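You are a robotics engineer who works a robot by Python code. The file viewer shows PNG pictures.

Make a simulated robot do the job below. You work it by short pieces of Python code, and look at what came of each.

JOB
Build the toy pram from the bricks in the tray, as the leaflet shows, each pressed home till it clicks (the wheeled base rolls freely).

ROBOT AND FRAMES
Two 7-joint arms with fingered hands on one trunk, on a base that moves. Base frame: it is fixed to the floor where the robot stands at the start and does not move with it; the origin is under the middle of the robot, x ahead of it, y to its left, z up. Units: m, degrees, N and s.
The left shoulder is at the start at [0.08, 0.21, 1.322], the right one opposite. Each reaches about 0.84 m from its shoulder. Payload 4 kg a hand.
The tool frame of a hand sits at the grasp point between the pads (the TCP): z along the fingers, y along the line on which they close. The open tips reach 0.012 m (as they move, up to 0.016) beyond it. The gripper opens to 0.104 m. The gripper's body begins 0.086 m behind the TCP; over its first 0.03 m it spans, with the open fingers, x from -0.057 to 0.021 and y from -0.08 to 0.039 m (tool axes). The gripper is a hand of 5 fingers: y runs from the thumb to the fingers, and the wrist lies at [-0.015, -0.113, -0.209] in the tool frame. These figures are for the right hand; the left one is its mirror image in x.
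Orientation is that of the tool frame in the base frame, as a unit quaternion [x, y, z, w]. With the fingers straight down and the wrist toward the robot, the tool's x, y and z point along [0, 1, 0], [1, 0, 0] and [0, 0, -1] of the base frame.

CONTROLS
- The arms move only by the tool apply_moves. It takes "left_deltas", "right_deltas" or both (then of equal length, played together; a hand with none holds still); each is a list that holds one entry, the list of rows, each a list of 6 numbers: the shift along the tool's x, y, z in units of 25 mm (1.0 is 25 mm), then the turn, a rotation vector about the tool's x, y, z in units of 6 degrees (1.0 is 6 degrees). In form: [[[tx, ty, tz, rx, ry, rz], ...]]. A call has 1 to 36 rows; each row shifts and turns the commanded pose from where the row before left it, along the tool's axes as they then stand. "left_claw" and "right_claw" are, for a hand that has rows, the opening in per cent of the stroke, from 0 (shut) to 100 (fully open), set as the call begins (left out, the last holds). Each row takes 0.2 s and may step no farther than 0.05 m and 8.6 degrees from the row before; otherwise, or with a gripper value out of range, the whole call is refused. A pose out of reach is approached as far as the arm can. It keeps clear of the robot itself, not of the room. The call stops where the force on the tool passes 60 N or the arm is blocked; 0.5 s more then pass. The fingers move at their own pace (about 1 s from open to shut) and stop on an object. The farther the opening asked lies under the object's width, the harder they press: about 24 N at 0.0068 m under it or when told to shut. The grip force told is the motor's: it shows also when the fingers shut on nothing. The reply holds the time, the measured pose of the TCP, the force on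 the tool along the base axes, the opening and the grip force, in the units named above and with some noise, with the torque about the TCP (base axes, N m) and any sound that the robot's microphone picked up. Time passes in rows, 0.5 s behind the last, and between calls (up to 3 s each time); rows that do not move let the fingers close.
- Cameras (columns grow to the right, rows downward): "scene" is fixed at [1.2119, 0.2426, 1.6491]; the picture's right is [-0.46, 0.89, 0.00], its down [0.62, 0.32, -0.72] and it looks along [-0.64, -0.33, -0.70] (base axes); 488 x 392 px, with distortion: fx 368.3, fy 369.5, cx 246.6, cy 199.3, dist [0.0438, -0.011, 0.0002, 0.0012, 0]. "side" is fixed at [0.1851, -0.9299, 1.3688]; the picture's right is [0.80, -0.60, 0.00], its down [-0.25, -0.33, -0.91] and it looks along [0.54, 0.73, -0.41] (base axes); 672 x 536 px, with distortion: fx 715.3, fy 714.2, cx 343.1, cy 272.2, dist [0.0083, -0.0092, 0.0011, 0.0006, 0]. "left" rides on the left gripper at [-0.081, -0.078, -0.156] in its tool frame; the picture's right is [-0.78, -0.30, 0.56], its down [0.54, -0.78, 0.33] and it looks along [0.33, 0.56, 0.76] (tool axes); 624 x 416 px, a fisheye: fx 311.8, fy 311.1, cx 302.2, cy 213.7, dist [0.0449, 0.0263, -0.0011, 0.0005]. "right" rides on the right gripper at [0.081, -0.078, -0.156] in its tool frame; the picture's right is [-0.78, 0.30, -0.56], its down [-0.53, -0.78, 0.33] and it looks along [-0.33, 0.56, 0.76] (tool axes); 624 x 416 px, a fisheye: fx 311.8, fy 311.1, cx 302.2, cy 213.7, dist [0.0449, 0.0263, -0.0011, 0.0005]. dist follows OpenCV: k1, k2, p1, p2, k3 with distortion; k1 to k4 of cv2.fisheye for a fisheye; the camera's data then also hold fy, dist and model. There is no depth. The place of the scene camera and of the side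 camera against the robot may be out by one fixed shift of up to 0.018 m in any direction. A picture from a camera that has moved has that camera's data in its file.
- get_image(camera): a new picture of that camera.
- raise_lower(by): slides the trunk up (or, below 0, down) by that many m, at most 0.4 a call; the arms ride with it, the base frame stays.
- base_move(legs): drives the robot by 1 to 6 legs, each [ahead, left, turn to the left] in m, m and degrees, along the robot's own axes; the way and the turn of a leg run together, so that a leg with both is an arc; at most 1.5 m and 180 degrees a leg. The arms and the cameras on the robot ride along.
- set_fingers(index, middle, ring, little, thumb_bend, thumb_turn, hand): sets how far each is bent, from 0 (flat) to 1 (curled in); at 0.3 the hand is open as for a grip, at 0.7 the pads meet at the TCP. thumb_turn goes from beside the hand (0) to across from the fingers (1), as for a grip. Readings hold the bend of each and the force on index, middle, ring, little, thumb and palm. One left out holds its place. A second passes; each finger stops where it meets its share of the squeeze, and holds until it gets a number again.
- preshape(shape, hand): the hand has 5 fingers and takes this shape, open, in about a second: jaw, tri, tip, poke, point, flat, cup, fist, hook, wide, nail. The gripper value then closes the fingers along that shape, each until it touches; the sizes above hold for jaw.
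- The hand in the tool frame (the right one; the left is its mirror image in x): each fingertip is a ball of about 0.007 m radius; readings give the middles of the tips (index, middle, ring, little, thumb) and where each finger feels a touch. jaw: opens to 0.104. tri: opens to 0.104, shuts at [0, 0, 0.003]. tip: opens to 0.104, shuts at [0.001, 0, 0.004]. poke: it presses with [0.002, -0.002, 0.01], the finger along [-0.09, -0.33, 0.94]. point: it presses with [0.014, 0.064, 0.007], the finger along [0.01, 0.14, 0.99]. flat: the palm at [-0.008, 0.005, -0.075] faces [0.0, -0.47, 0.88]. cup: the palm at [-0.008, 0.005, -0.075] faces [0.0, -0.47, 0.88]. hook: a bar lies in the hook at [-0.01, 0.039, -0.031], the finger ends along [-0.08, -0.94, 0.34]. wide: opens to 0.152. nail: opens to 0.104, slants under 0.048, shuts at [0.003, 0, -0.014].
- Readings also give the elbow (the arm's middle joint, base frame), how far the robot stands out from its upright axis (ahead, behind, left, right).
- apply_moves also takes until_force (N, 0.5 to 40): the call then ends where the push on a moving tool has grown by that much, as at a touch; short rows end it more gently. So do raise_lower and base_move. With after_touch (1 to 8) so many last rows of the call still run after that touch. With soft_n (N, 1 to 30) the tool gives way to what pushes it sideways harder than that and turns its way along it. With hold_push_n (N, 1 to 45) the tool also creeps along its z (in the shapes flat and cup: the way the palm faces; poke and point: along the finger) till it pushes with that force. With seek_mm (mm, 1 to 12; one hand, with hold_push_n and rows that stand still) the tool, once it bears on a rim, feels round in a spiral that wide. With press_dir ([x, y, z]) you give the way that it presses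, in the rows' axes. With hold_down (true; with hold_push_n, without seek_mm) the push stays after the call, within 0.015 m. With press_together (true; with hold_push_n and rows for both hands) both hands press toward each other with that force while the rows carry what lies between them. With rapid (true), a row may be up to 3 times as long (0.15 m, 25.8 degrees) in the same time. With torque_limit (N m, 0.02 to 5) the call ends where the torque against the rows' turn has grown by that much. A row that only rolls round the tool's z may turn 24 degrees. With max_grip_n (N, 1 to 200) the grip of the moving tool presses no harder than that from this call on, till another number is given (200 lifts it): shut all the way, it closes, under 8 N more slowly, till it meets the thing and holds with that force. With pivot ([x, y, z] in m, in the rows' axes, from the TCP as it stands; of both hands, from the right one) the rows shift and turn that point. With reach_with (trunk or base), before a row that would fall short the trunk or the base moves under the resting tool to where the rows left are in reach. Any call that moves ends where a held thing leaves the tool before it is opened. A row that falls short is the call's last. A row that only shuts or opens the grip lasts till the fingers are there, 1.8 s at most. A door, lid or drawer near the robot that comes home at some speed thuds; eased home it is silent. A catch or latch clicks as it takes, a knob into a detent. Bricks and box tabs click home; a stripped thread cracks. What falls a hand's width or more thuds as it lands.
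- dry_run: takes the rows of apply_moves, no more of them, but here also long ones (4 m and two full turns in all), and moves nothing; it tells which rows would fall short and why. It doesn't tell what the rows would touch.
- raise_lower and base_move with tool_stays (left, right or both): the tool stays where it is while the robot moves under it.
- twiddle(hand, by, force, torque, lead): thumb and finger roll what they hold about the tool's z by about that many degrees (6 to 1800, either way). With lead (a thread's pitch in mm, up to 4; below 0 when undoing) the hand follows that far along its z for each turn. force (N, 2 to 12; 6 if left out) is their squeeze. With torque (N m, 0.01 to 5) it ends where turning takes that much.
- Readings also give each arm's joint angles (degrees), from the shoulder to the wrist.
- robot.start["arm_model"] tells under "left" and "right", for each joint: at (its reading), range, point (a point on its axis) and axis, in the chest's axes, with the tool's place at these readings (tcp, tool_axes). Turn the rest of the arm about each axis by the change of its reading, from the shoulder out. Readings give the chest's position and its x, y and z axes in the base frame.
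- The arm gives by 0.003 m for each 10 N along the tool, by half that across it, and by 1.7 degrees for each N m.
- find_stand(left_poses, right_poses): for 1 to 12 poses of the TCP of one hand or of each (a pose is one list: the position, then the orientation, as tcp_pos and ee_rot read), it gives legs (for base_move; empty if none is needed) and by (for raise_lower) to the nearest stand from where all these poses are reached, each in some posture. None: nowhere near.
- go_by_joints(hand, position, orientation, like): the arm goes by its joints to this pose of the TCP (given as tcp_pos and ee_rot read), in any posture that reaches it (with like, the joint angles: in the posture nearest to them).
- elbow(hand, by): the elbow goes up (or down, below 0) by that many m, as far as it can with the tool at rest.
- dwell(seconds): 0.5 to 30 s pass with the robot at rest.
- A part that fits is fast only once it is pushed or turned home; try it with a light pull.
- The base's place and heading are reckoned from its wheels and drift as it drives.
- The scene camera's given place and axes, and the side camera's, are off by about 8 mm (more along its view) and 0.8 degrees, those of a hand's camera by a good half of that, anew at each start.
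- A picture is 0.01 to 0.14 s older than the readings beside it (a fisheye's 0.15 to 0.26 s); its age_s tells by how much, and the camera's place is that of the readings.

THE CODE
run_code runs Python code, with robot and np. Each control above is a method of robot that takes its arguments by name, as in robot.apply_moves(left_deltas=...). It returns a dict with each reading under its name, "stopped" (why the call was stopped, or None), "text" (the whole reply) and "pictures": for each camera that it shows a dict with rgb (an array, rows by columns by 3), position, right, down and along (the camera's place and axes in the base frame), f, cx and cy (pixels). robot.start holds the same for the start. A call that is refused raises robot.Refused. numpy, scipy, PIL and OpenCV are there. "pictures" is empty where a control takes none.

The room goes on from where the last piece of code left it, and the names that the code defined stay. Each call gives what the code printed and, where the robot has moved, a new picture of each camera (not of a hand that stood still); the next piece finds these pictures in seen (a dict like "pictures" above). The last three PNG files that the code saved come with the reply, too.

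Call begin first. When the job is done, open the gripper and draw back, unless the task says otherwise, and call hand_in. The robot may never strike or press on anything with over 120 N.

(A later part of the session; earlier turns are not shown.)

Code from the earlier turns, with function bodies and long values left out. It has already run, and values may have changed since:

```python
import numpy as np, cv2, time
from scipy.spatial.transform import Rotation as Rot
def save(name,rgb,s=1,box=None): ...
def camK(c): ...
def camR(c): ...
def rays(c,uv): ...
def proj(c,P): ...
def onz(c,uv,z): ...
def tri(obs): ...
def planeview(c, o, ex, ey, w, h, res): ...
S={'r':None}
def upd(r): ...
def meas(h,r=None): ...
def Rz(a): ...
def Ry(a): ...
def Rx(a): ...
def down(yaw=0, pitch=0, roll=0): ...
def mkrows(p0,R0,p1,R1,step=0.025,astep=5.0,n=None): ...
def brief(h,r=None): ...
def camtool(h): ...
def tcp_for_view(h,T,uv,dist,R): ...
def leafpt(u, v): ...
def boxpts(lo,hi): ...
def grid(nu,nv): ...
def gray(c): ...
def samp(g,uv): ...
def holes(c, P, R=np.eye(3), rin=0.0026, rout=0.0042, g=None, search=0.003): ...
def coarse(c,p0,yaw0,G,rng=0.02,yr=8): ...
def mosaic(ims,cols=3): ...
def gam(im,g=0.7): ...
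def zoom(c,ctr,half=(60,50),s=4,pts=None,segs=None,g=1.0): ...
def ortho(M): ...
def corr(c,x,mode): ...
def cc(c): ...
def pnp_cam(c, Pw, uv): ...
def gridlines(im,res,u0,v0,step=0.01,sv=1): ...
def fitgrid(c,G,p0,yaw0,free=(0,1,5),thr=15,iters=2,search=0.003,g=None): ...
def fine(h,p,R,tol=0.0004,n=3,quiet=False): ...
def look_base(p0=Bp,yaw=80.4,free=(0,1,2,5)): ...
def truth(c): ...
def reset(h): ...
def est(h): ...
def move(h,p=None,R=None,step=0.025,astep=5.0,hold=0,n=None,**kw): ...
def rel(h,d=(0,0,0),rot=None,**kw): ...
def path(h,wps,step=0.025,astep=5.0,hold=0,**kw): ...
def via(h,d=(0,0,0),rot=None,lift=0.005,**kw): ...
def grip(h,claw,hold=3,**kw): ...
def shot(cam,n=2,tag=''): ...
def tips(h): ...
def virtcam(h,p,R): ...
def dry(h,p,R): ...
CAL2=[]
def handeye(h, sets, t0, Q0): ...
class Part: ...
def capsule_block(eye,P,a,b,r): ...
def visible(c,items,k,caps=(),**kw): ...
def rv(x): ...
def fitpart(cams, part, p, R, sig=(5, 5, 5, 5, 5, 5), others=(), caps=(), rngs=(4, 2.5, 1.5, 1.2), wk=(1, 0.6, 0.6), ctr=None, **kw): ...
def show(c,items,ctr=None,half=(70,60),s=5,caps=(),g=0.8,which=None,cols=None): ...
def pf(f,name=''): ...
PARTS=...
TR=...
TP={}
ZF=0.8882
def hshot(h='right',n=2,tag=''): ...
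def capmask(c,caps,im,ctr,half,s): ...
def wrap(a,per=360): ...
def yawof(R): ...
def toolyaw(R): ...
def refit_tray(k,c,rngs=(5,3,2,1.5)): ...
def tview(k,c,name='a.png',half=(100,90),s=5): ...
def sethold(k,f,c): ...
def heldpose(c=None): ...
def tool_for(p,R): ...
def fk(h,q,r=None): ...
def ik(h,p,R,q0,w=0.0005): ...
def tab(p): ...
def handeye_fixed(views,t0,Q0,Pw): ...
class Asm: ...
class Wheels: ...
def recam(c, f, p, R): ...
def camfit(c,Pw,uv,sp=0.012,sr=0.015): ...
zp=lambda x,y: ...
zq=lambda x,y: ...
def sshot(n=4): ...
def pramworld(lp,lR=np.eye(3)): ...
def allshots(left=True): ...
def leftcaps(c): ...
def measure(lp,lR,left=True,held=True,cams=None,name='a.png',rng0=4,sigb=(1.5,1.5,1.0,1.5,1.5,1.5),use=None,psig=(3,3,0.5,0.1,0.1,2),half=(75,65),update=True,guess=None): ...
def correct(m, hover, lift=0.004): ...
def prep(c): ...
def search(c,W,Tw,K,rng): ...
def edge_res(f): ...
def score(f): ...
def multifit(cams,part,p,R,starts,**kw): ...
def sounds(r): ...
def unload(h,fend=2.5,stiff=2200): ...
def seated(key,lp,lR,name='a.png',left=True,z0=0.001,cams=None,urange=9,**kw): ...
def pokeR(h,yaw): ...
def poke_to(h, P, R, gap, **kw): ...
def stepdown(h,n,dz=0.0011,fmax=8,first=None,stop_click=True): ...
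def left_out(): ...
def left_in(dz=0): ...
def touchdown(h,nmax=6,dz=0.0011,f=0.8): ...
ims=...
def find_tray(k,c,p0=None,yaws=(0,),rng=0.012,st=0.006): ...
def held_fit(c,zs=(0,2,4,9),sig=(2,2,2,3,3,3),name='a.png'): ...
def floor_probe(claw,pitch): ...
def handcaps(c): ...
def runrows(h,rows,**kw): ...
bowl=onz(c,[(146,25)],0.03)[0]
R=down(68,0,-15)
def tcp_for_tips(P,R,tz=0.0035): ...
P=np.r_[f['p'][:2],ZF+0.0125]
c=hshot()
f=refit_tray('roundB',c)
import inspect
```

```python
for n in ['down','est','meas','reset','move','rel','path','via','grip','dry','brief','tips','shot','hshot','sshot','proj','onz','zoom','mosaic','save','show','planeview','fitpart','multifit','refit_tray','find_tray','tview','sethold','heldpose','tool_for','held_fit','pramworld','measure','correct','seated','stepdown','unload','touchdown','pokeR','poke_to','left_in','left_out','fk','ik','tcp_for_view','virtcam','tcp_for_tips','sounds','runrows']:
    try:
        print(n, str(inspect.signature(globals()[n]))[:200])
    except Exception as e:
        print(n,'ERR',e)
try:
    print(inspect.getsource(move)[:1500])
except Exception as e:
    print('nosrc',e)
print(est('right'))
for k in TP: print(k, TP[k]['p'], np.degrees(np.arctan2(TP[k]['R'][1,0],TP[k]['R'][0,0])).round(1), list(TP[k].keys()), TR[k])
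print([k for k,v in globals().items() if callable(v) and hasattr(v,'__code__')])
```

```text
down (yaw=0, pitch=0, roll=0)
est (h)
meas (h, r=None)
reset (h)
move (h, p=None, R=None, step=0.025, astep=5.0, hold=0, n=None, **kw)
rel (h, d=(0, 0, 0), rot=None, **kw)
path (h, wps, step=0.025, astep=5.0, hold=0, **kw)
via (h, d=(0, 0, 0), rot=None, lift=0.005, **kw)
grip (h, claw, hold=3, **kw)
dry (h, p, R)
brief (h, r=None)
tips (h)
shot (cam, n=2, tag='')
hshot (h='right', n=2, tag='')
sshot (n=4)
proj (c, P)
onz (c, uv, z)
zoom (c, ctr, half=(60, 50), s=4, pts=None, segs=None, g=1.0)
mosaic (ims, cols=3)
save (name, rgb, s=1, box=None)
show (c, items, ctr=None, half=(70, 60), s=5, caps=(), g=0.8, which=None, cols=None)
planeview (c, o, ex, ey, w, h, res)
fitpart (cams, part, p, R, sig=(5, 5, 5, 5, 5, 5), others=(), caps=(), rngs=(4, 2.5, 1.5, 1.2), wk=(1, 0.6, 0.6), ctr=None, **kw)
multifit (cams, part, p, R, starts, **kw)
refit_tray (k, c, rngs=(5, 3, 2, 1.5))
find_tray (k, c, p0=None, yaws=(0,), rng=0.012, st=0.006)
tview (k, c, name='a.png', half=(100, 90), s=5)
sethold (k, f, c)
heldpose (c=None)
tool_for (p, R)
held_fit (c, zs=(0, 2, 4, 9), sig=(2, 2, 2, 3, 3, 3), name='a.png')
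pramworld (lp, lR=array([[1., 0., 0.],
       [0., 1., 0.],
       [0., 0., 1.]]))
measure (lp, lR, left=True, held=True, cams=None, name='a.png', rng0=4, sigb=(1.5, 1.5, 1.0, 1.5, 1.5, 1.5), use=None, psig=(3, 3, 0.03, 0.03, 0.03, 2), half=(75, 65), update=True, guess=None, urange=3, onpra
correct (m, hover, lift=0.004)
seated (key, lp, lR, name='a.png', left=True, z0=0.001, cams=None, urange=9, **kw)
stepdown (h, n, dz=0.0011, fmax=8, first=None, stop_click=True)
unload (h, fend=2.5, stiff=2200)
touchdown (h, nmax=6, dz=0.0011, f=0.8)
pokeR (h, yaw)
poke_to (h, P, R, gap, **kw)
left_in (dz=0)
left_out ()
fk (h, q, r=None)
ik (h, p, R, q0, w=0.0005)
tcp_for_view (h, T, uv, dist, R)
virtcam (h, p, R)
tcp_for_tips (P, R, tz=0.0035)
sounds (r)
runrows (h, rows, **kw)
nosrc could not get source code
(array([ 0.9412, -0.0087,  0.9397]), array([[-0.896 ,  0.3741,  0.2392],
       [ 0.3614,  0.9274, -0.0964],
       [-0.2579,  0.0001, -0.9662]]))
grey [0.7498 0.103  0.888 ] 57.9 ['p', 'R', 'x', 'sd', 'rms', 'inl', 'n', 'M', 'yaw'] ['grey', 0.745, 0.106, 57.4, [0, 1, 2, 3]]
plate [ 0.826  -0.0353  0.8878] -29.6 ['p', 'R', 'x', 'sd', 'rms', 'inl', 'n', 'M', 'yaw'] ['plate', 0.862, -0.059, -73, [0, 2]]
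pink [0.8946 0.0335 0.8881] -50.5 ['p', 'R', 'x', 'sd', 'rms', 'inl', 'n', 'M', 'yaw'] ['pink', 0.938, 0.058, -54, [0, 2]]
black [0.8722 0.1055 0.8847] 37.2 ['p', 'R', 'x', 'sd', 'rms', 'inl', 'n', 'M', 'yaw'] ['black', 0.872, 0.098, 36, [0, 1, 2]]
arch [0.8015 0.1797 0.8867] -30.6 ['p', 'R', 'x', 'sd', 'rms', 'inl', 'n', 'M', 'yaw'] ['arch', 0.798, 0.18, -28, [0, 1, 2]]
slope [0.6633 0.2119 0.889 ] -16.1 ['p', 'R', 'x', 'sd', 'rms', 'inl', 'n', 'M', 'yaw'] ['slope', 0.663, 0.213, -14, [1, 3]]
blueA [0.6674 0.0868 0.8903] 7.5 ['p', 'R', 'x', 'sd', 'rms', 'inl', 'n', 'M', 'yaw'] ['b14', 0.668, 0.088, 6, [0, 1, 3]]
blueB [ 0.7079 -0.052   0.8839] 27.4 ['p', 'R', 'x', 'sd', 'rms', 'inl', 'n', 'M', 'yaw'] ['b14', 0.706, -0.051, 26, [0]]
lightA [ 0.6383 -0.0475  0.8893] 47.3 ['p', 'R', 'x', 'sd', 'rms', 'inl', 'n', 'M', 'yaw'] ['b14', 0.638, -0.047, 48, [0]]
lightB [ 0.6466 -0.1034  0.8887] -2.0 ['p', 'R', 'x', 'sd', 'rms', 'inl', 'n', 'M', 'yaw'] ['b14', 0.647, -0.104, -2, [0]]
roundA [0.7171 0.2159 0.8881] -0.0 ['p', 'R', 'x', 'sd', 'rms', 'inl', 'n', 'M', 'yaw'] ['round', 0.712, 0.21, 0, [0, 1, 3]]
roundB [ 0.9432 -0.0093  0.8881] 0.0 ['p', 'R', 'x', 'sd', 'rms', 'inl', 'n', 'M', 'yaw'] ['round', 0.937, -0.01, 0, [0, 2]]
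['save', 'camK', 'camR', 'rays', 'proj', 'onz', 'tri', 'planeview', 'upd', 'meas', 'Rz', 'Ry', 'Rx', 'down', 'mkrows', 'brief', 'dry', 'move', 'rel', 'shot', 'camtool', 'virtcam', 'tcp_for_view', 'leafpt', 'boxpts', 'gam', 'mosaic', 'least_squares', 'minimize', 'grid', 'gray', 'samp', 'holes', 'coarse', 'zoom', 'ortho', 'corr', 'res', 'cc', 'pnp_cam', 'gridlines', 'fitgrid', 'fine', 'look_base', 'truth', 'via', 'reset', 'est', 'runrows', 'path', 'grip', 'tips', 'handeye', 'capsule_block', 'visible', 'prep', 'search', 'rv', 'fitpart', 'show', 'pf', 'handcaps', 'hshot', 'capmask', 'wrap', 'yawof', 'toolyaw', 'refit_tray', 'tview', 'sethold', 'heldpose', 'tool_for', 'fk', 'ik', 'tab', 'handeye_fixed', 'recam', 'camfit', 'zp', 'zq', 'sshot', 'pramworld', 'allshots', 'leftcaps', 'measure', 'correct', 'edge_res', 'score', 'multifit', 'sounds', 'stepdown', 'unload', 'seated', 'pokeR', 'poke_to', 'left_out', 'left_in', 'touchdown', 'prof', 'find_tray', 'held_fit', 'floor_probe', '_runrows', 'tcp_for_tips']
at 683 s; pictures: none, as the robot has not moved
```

```python
import dis
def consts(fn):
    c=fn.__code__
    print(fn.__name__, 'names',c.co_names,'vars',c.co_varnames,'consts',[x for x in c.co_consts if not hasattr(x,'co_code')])
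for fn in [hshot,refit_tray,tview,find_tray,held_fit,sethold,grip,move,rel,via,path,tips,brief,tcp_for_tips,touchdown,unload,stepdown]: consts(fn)
c=hshot()
f=refit_tray('roundB',c)
tview('roundB',c)
save('b.png',c['rgb'])
print(TP['roundB']['p'],P,R)
tips('right')
```

```text
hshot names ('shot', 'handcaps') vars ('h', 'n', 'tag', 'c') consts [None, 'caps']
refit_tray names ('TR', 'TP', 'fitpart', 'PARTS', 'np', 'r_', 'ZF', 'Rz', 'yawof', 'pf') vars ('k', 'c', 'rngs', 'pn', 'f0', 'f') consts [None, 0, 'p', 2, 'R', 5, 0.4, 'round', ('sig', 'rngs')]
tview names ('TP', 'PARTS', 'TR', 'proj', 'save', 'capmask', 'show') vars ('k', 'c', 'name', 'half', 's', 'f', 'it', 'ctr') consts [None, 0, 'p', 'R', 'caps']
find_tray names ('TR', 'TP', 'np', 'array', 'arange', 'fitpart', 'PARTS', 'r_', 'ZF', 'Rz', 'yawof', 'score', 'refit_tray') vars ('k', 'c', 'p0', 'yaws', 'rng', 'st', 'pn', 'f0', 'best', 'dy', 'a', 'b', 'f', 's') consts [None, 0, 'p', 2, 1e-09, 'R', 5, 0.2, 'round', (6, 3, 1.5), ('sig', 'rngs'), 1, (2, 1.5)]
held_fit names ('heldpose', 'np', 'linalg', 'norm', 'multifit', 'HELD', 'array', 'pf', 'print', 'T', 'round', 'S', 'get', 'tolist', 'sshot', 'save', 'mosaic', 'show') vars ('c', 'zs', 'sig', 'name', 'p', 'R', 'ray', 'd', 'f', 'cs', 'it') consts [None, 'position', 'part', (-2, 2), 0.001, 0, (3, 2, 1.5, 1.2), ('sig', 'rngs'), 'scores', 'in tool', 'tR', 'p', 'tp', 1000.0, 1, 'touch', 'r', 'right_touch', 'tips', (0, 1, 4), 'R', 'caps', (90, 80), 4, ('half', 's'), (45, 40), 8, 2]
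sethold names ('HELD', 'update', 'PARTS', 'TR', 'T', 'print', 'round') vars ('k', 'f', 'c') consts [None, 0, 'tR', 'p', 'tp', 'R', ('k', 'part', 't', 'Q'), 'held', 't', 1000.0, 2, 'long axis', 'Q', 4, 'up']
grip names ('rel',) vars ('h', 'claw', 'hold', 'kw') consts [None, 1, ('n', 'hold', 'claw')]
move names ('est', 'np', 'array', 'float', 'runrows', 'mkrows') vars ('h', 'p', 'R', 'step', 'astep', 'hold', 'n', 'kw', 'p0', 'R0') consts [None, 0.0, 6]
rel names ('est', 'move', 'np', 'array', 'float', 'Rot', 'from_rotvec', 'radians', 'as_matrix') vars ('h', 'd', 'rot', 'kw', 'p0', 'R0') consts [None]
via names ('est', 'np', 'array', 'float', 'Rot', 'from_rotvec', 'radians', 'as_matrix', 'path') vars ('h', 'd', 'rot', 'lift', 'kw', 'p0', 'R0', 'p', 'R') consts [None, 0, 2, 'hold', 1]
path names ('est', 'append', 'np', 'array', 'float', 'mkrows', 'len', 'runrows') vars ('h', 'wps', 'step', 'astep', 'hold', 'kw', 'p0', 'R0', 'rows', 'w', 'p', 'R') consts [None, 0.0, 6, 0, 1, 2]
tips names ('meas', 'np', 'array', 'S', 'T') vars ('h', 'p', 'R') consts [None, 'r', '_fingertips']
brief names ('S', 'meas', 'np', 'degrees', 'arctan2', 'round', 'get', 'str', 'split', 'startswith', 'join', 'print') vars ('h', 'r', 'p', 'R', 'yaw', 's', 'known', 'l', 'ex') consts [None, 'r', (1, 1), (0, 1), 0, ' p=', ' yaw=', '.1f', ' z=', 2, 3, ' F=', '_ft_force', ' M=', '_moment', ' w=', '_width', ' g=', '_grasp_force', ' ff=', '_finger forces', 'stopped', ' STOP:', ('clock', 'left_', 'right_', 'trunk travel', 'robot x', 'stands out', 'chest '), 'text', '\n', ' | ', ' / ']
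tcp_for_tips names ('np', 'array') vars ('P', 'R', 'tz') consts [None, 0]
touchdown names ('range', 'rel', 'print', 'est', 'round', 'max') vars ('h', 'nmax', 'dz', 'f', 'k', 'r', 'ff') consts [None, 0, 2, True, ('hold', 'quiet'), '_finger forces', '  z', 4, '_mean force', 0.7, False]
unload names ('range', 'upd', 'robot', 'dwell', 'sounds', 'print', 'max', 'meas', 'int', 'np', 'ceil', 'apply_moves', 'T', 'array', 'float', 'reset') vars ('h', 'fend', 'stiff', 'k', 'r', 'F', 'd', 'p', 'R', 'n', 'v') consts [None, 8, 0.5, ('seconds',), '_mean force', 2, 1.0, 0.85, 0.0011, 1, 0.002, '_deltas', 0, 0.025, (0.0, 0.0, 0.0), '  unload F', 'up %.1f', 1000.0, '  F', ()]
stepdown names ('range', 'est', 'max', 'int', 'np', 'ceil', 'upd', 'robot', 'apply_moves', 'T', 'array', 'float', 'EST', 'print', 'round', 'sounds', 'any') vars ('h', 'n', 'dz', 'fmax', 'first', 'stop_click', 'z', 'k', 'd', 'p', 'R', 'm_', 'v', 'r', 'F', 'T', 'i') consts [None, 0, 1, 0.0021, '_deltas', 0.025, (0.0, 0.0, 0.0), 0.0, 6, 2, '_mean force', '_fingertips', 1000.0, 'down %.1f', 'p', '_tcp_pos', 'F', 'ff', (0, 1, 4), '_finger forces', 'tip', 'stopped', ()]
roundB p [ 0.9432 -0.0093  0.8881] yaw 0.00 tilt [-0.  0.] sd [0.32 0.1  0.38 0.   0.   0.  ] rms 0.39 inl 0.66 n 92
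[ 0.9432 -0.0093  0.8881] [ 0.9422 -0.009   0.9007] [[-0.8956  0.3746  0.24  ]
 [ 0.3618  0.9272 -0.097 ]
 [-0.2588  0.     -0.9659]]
at 684 s; pictures: scene, side, a.png, b.png
```

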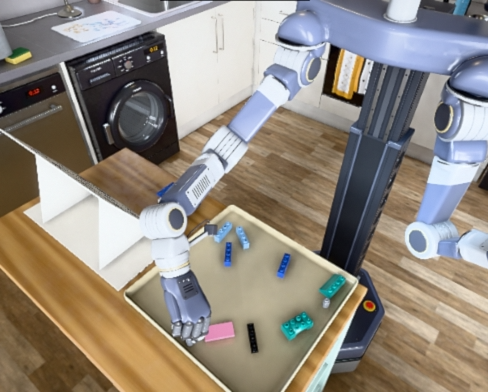

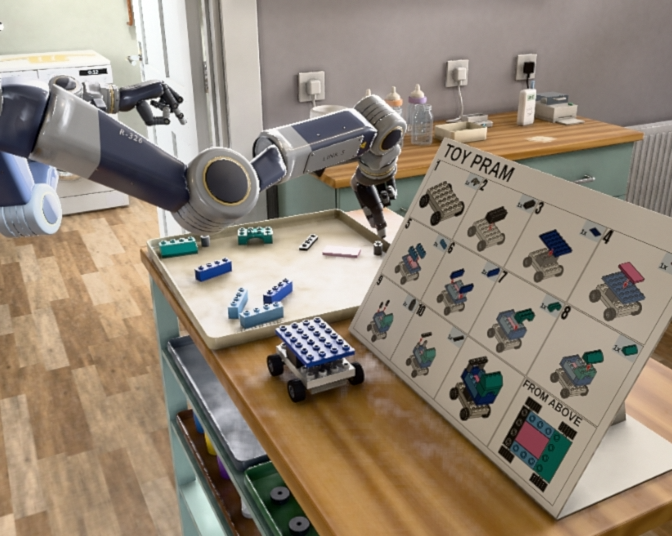

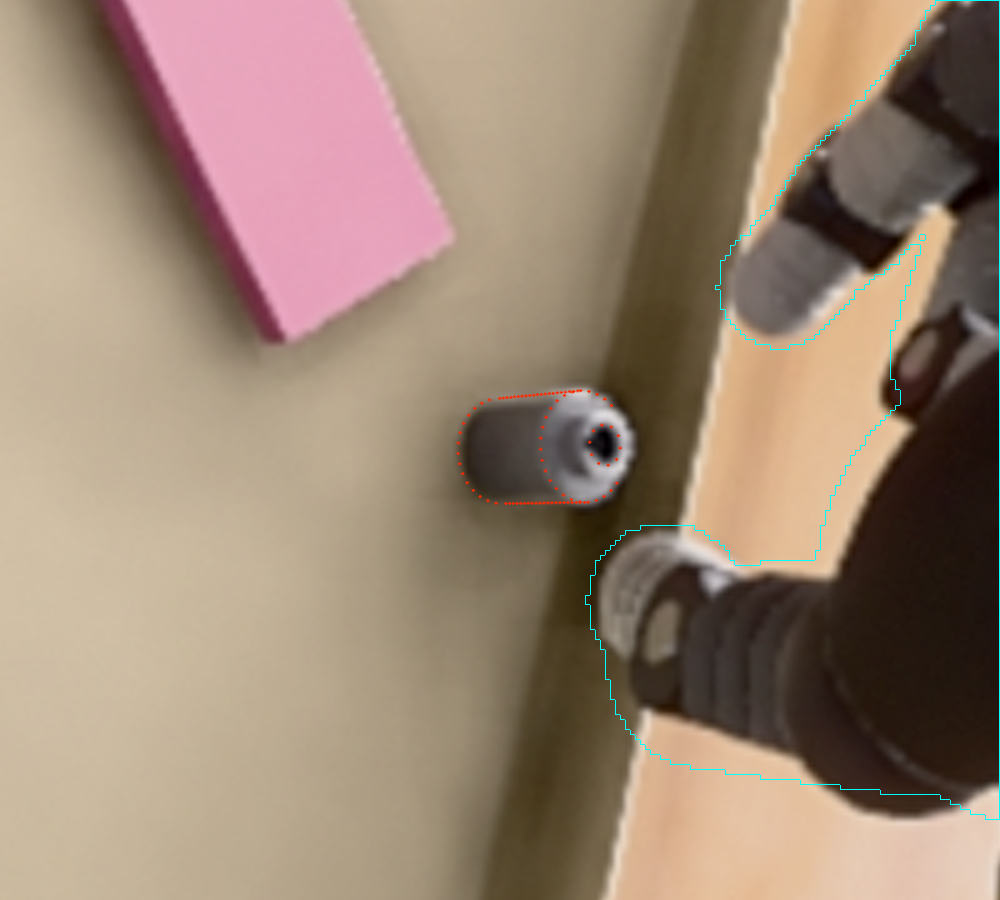

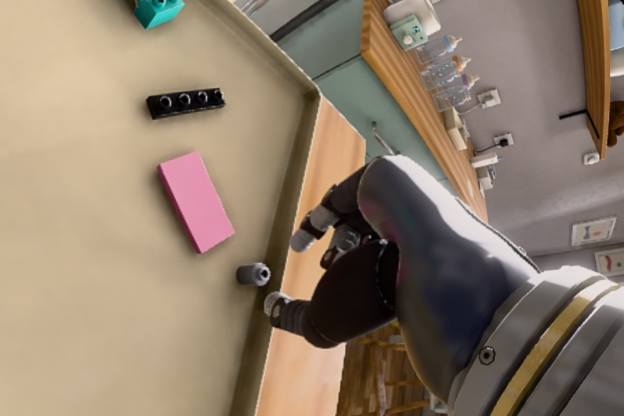

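```python
print((tips('right')*1000).round(1))
P=np.r_[TP['roundB']['p'][:2],ZF+0.0125]
R=down(68,0,-15)
tp=tcp_for_tips(P,R)
move('right',tp+[0,0,0.018],R,step=0.008,hold=2)
r=move('right',tp,R,step=0.004,hold=2,until_force=4)
c=hshot(); tview('roundB',c)
print(np.array(S['r']['right_fingertips']).round(4), P)
```

```text
[[ 950.    11.7  937.1]
 [ 935.4  -11.6  988.6]
 [ 947.3  -19.4 1000. ]
 [ 955.1  -22.9 1009.2]
 [ 932.7  -30.7  938. ]]
r p=[ 0.9445 -0.0091  0.9232] yaw=68.0 z=[ 0.238 -0.097 -0.966] F=[-0.7, -1.9, 0.2] M=[0.01, 0.01, 0.0] w=0.0312 g=0.1 ff=[0.1, 0.1, 0.1, 0.1, 0.1, 0.1] | right joints allow a turn about the tool's z of: [150.0, -10.0]
r p=[ 0.9424 -0.0093  0.9041] yaw=68.0 z=[ 0.238 -0.097 -0.966] F=[0.0, -0.3, -0.6] M=[-0.01, 0.02, 0.01] w=0.0312 g=0.1 ff=[0.0, 0.0, 0.0, 0.1, 0.1, 0.0] | right joints allow a turn about the tool's z of: [140.0, -10.0]
[[ 0.0002  0.0224  0.0038]
 [-0.0083 -0.0047 -0.0472]
 [-0.0248 -0.0075 -0.0547]
 [-0.0354 -0.0078 -0.0614]
 [ 0.0001 -0.0234  0.0029]] [ 0.9432 -0.0093  0.9007]
at 687 s; pictures: scene, right, side, a.png
```

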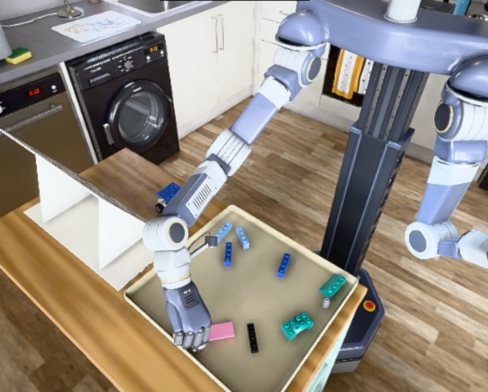

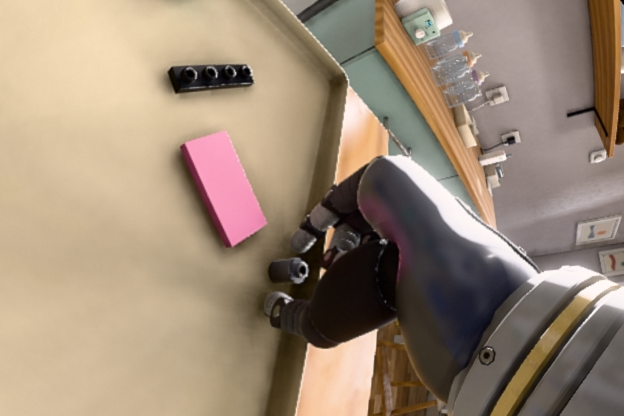

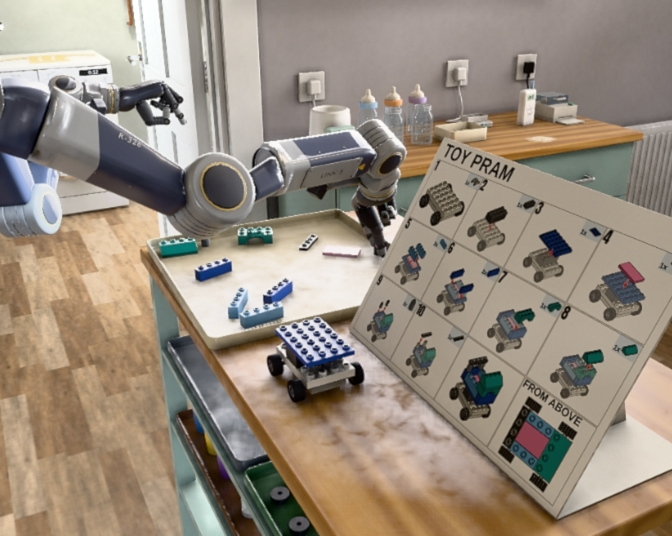

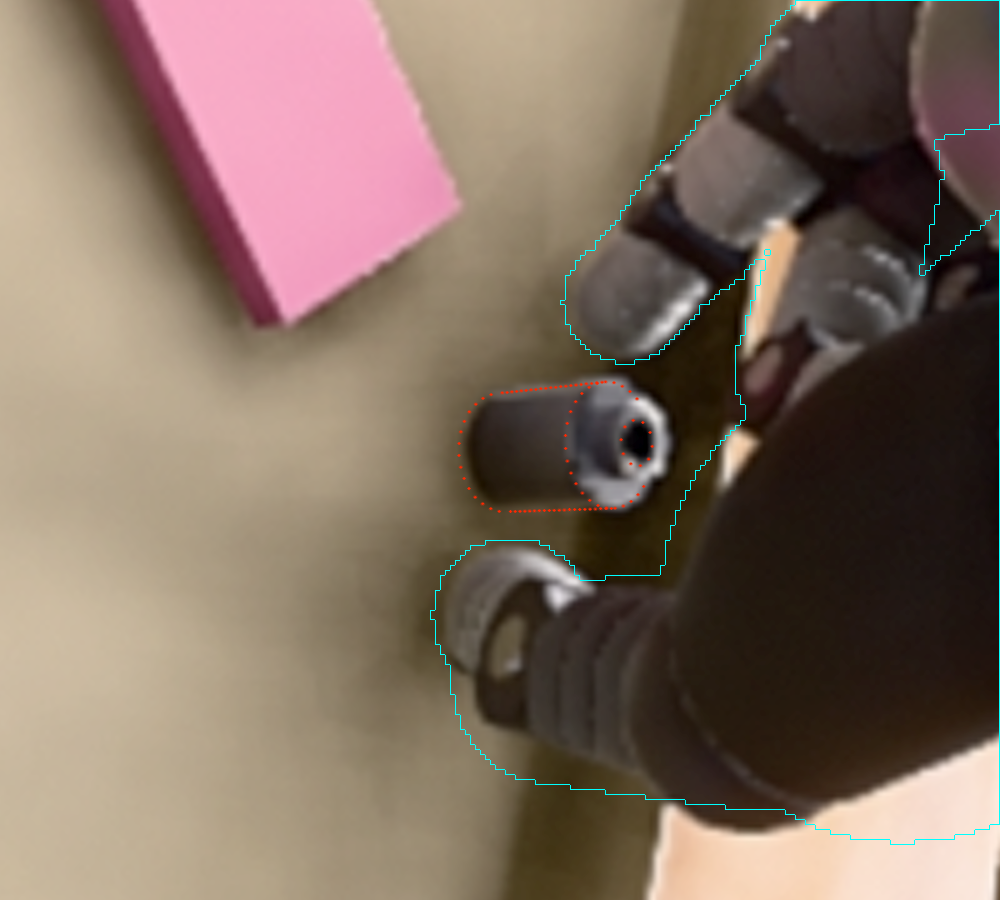

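```python
grip('right',0,hold=8,max_grip_n=6)
print(np.array(S['r']['right_fingertips'])[[0,4]].round(4), S['r'].get('right_touch'))
rel('right',[0,0,0.025],step=0.006,hold=2)
c=hshot(); save('a.png',zoom(c,proj(c,est('right')[0]),(100,90),5))
```

```text
r p=[ 0.9424 -0.0092  0.9041] yaw=68.0 z=[ 0.238 -0.097 -0.966] F=[-0.3, 0.0, 0.5] M=[0.02, 0.02, -0.05] w=0.0121 g=6.4 ff=[5.2, 0.0, 0.0, 0.1, 5.4, 0.1] | right joints allow a turn about the tool's z of: [140.0, -10.0]
[[ 0.0009  0.0128  0.0041]
 [-0.0002 -0.0132  0.0024]] [[-0.0002, 0.0081, 0.0036], None, None, None, [-0.0004, -0.0069, 0.0031]]
r p=[ 0.9421 -0.0092  0.9286] yaw=67.9 z=[ 0.238 -0.097 -0.966] F=[-0.4, -1.1, 0.3] M=[-0.04, -0.01, 0.01] w=0.0121 g=6.3 ff=[5.3, 0.1, 0.1, 0.0, 5.3, 0.1] | right joints allow a turn about the tool's z of: [150.0, -10.0]
Traceback (most recent call last):
  File "code89", line 4, in <module>
    c=hshot(); save('a.png',zoom(c,proj(c,est('right')[0]),(100,90),5))
                            ~~~~^^^^^^^^^^^^^^^^^^^^^^^^^^^^^^^^^^^^^^
TypeError: type numpy.ndarray doesn't define __round__ method
at 692 s; pictures: scene, right, side
```

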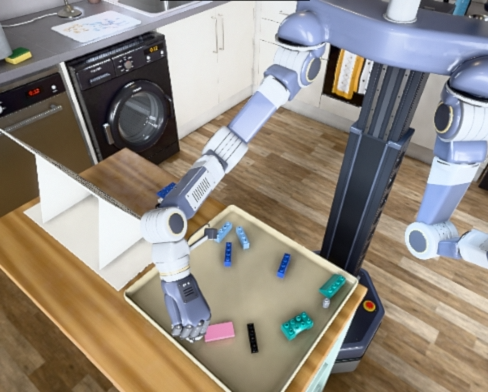

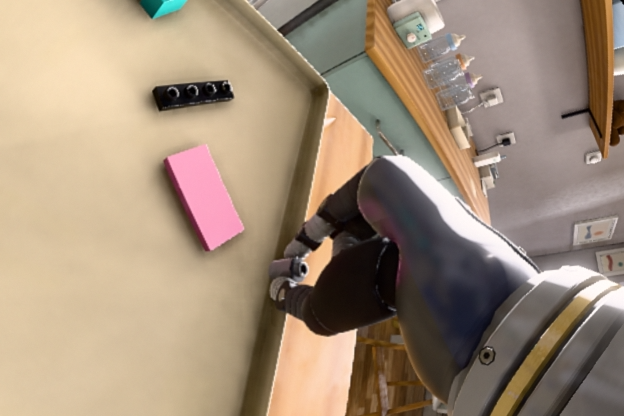

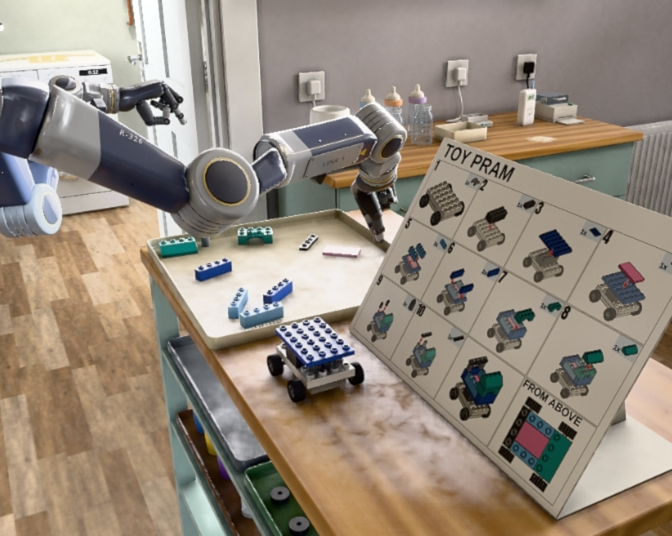

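```python
def hz(name='a.png',half=(100,90),s=5,c=None,g=0.85):
    c=c or hshot(); save(name,zoom(c,np.array(proj(c,est('right')[0])).reshape(-1)[:2],half,s,g=g)); return c
R2=Rz(-30)@R
P2=np.array([0.775,-0.095,ZF+0.0125])
tp2=tcp_for_tips(P2,R2)
print(tab(P2))
dry('right',tp2,R2)
path('right',[(est('right')[0]+[-0.03,0,0.01],R),(tp2+[0,0,0.035],R2),(tp2+[0,0,0.004],R2,0.008)],step=0.015,hold=3)
hz()
```

```text
[[0.78  0.036 0.901]]
r p=[ 0.7743 -0.0947  0.9074] yaw=38.2 z=[ 0.161 -0.208 -0.965] F=[-0.1, 1.1, 0.1] M=[0.04, 0.01, -0.03] w=0.0125 g=6.2 ff=[5.4, 0.0, 0.0, 0.1, 5.5, 0.0] | right joints allow a turn about the tool's z of: [220.0, -160.0]
at 697 s; pictures: scene, right, side, a.png
```

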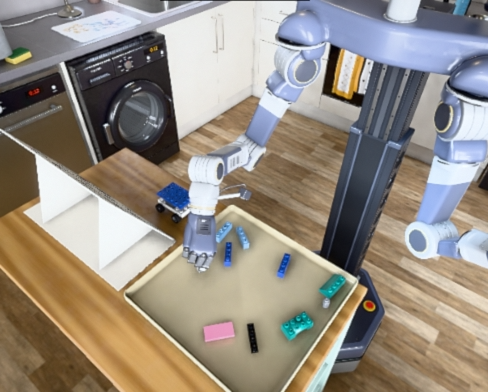

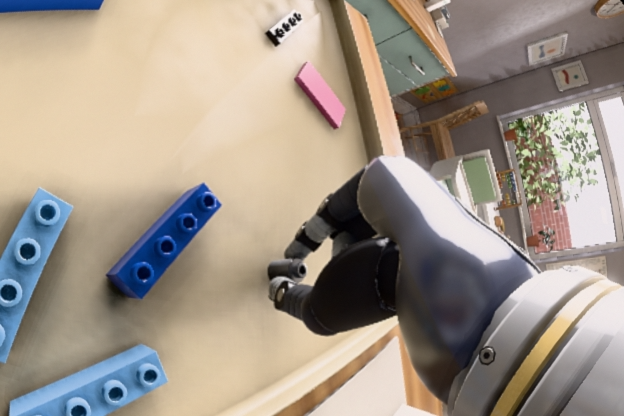

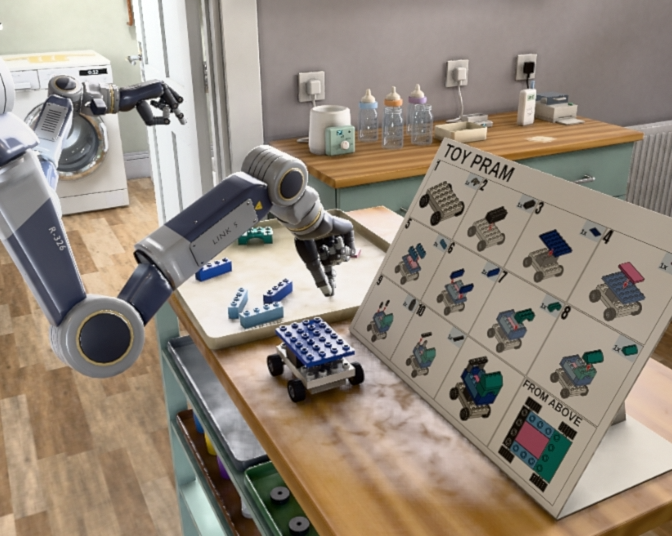

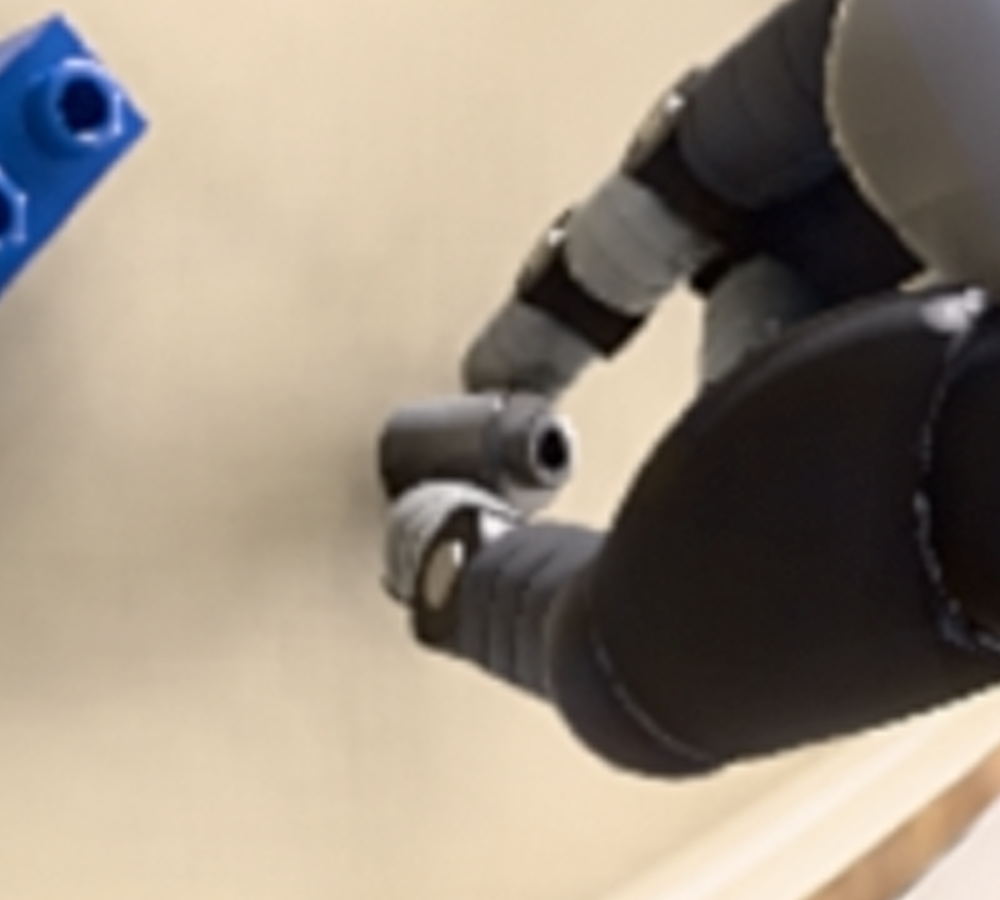

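```python
print('elbow',S['r']['right_elbow'],tab(np.array(S['r']['right_elbow'])))
c=hshot()
p,Rr=est('right')
ctr=p+Rr@np.array([0,0.0005,0.0035])
best=[]
for t in (-30,-15,0,15,30):
    ax=Rr[:,1]
    Rt=Rot.from_rotvec(ax*np.radians(t)).as_matrix()
    f=fitpart([c],PARTS['round'],ctr-Rt@np.array([0,0,0.0125]),Rt,sig=(1,1,1,8,8,0.01),rngs=(3,2,1.5))
    pf(str(t),f); best.append(f)
    print((Rr.T@f['R'][:,2]).round(3), (Rr.T@(f['p']-p)*1000).round(1))
ims=[show(c,[(PARTS['round'],f['p'],f['R'])],ctr=np.array(proj(c,ctr)).reshape(-1),half=(35,30),s=7) for f in best]
save('a.png',mosaic(ims,3))
```

```text
elbow [0.3906, -0.1653, 0.9808] [[ 0.413 -0.098  0.981]]
Traceback (most recent call last):
  File "code91", line 10, in <module>
    pf(str(t),f); best.append(f)
    ~~^^^^^^^^^^
TypeError: string indices must be integers, not 'str'
at 697 s; pictures: scene, side
```

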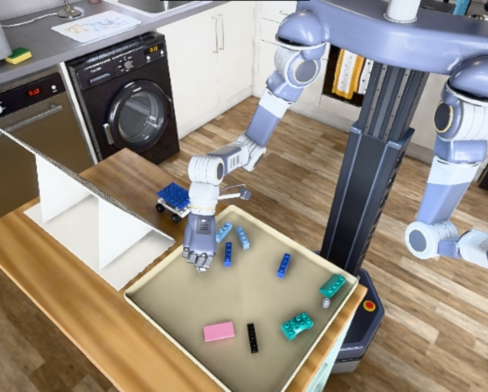

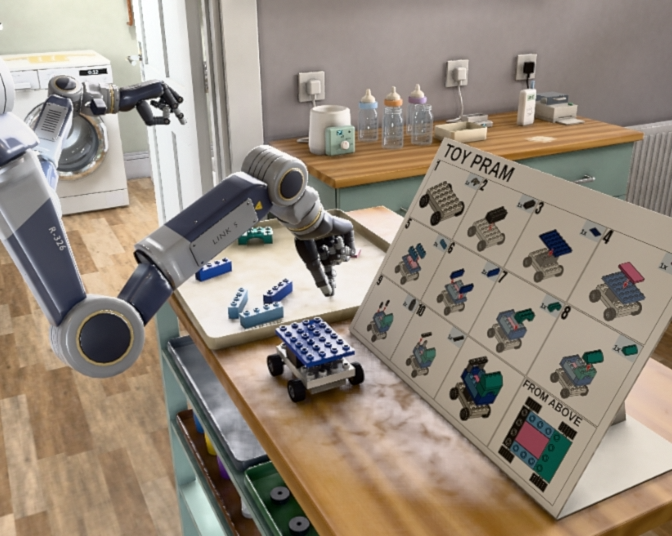

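```python
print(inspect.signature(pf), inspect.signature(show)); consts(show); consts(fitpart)
best=[]
for t in (-30,-15,0,15,30):
    ax=Rr[:,1]
    Rt=Rot.from_rotvec(ax*np.radians(t)).as_matrix()
    f=fitpart([c],PARTS['round'],ctr-Rt@np.array([0,0,0.0125]),Rt,sig=(1,1,1,8,8,0.01),rngs=(3,2,1.5))
    pf(f,str(t)); best.append(f)
    print(f['R'][:,2].round(3), (Rr.T@(f['p']-p)*1000).round(1))
ims=[show(c,[(PARTS['round'],f['p'],f['R'])],ctr=np.array(proj(c,ctr)).reshape(-1),half=(35,30),s=7) for f in best]
save('a.png',mosaic(ims,3))
```

```text
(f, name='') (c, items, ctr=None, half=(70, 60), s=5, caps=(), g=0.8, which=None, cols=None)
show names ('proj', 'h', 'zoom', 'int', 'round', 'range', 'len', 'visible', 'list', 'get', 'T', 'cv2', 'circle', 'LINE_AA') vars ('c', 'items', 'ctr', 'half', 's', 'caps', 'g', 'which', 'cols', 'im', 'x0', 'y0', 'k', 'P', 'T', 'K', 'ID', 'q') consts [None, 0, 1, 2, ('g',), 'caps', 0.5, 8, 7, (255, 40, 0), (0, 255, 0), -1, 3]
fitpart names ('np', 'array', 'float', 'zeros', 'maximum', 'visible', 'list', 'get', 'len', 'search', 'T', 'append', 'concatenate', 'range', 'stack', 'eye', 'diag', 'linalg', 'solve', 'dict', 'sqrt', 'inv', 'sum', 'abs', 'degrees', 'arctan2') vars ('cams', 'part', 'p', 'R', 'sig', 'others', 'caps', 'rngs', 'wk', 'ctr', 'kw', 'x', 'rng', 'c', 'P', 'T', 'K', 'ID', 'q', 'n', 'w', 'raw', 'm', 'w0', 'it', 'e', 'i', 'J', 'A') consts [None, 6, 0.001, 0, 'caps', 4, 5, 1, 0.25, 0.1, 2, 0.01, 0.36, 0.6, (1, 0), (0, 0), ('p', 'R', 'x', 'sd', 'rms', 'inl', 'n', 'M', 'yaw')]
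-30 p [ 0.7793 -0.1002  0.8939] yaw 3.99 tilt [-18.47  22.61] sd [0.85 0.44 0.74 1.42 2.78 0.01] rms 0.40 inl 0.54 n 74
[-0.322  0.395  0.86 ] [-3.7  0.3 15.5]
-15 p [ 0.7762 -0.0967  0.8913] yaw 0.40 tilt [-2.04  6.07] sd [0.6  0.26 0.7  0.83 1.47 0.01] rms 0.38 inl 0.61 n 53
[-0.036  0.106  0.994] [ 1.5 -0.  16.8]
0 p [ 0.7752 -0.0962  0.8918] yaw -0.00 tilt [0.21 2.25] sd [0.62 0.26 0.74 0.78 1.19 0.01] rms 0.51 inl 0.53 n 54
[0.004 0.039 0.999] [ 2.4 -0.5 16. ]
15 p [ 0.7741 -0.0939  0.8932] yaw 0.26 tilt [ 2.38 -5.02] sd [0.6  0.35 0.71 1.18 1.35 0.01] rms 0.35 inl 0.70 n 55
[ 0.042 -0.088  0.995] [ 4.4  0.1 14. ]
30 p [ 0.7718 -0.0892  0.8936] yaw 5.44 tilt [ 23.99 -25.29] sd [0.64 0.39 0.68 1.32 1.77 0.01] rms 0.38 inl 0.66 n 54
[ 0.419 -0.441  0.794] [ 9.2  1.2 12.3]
at 697 s; pictures: a.png
```

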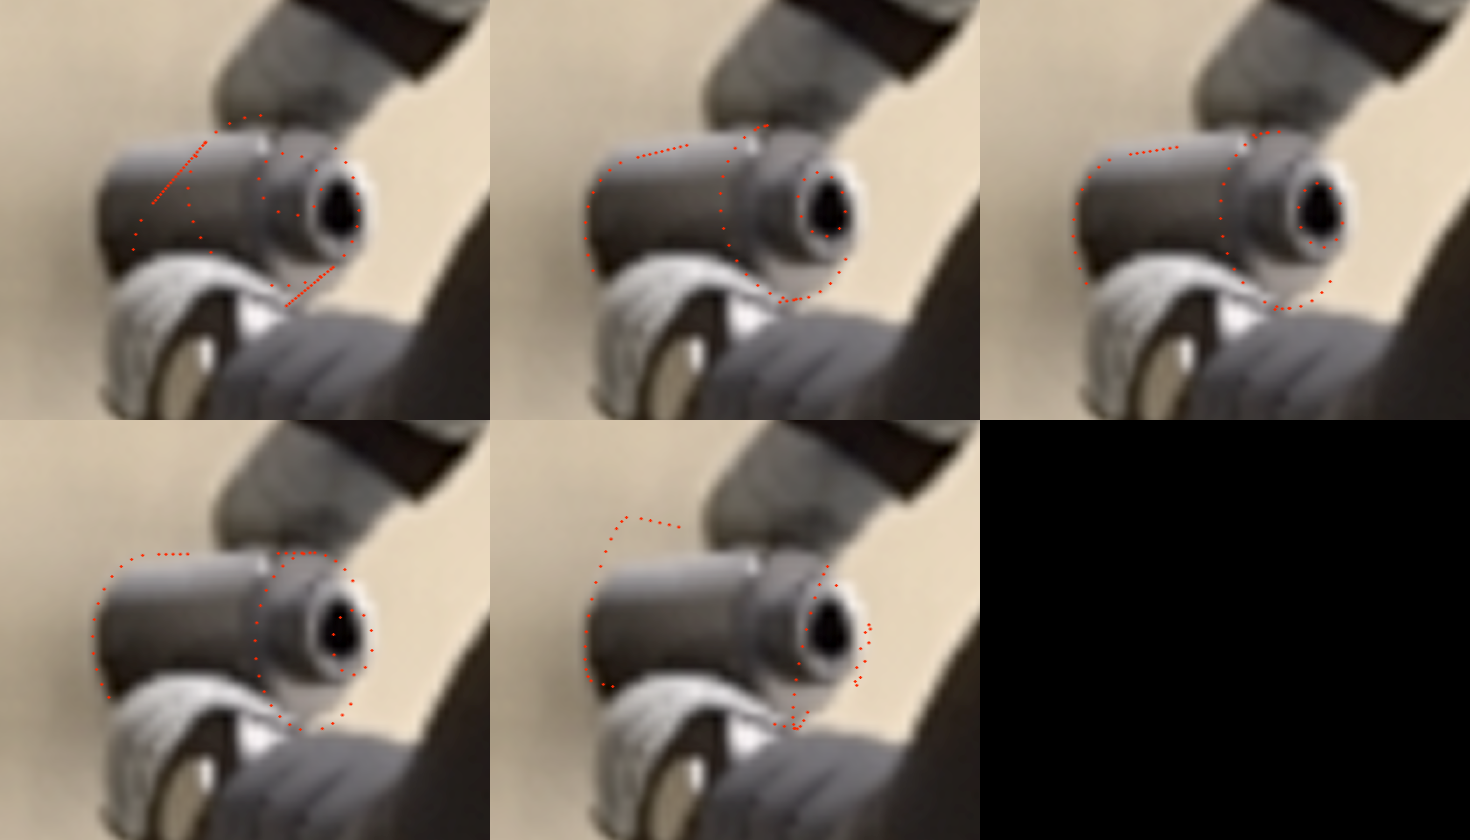

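```python
stepdown('right',4,dz=0.0011,fmax=1.2)
grip('right',26,hold=4)
rel('right',[0,0,0.035],step=0.008,hold=2)
c=hshot()
TP['roundB']['p']=np.array([0.775,-0.095,ZF])
f=find_tray('roundB',c,rng=0.004,st=0.004); tview('roundB',c)
```

```text
down 1.1 p [0.7735, -0.0956, 0.9076] F [-0.01 -0.11 -0.11] ff [5.8, 0.0, 5.7] tip [ 1.7 12.1  4.1] []
down 2.2 p [0.7743, -0.0952, 0.9052] F [ 0.44  0.05 -0.56] ff [6.0, 0.1, 5.9] tip [ 1.7 12.1  4.1] []
down 3.3 p [0.7749, -0.0953, 0.9052] F [ 0.31 -0.12  0.27] ff [6.0, 0.0, 5.9] tip [ 1.7 12.1  4.1] []
down 4.4 p [0.7753, -0.0963, 0.9031] F [0.11 0.11 1.07] ff [6.1, 0.0, 6.2] tip [ 0.5 11.3  4.2] []
r p=[ 0.7748 -0.0953  0.9028] yaw=38.2 z=[ 0.16  -0.206 -0.965] F=[0.1, 0.4, -0.3] M=[0.0, -0.01, -0.01] w=0.0275 g=0.0 ff=[0.0, 0.1, 0.0, 0.0, 0.1, 0.1] | right joints allow a turn about the tool's z of: [220.0, -160.0]
r p=[ 0.7741 -0.0966  0.939 ] yaw=38.2 z=[ 0.16  -0.206 -0.965] F=[0.3, -1.0, -0.7] M=[-0.02, 0.0, 0.0] w=0.0275 g=0.0 ff=[0.1, 0.0, 0.0, 0.0, 0.0, 0.0] | right joints allow a turn about the tool's z of: [220.0, -170.0]
roundB p [ 0.777  -0.0959  0.8882] yaw 0.00 tilt [0. 0.] sd [0.32 0.13 0.38 0.   0.   0.  ] rms 0.35 inl 0.70 n 92
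at 705 s; pictures: scene, right, side, a.png
```

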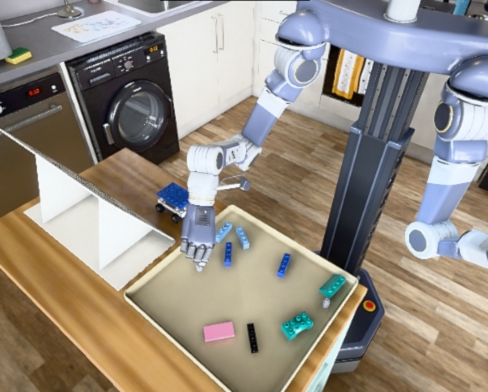

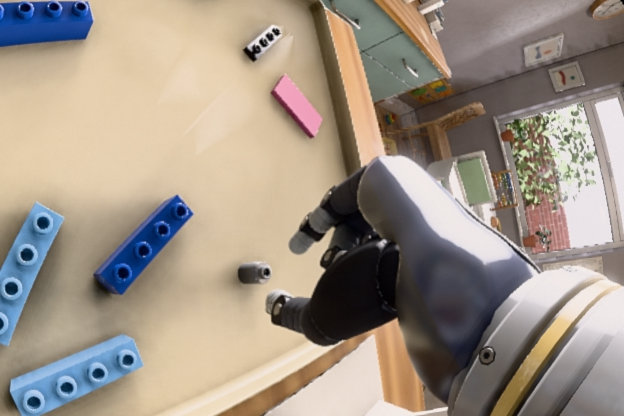

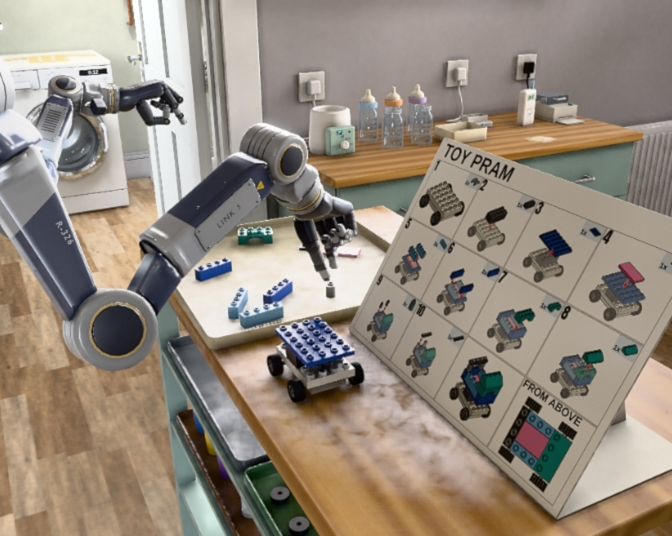

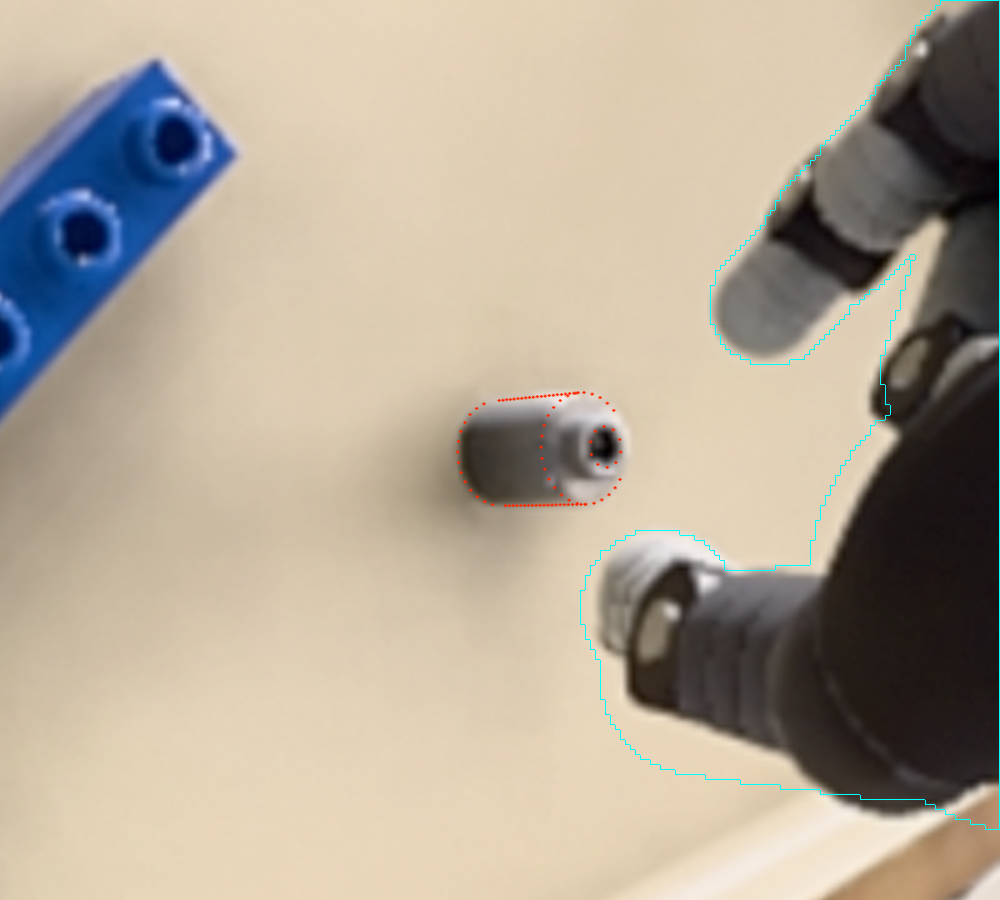

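```python
R=down(74,0,0)
P=np.r_[TP['roundA']['p'][:2],ZF+0.0125]
tp=tcp_for_tips(P,R)
print(dry('right',tp,R))
path('right',[(est('right')[0]+[0,0,0.03],est('right')[1]),(tp+[0,0,0.065],R),(tp+[0,0,0.04],R,0.012)],step=0.025,hold=3,claw=30)
c=hshot()
f=find_tray('roundA',c,rng=0.006,st=0.006); tview('roundA',c)
f=refit_tray('slope',c); tview('slope',c,name='b.png')
print(S['r']['right_elbow'])
```

```text
every row is in reach
r p=[0.7176 0.2161 0.9431] yaw=73.9 z=[ 0.008 -0.001 -1.   ] F=[0.1, -0.8, -0.9] M=[0.02, -0.01, -0.03] w=0.0308 g=0.1 ff=[0.0, 0.0, 0.0, 0.0, 0.0, 0.1] | right joints allow a turn about the tool's z of: [120.0, -100.0]
roundA p [0.7195 0.2166 0.8882] yaw -0.00 tilt [0. 0.] sd [0.23 0.14 0.39 0.   0.   0.  ] rms 0.41 inl 0.65 n 98
slope p [0.6645 0.2134 0.889 ] yaw -16.09 tilt [0. 0.] sd [0.07 0.07 0.24 0.   0.   0.13] rms 0.30 inl 0.84 n 258
[0.511, -0.0993, 1.0322]
at 710 s; pictures: scene, right, side, a.png, b.png
```

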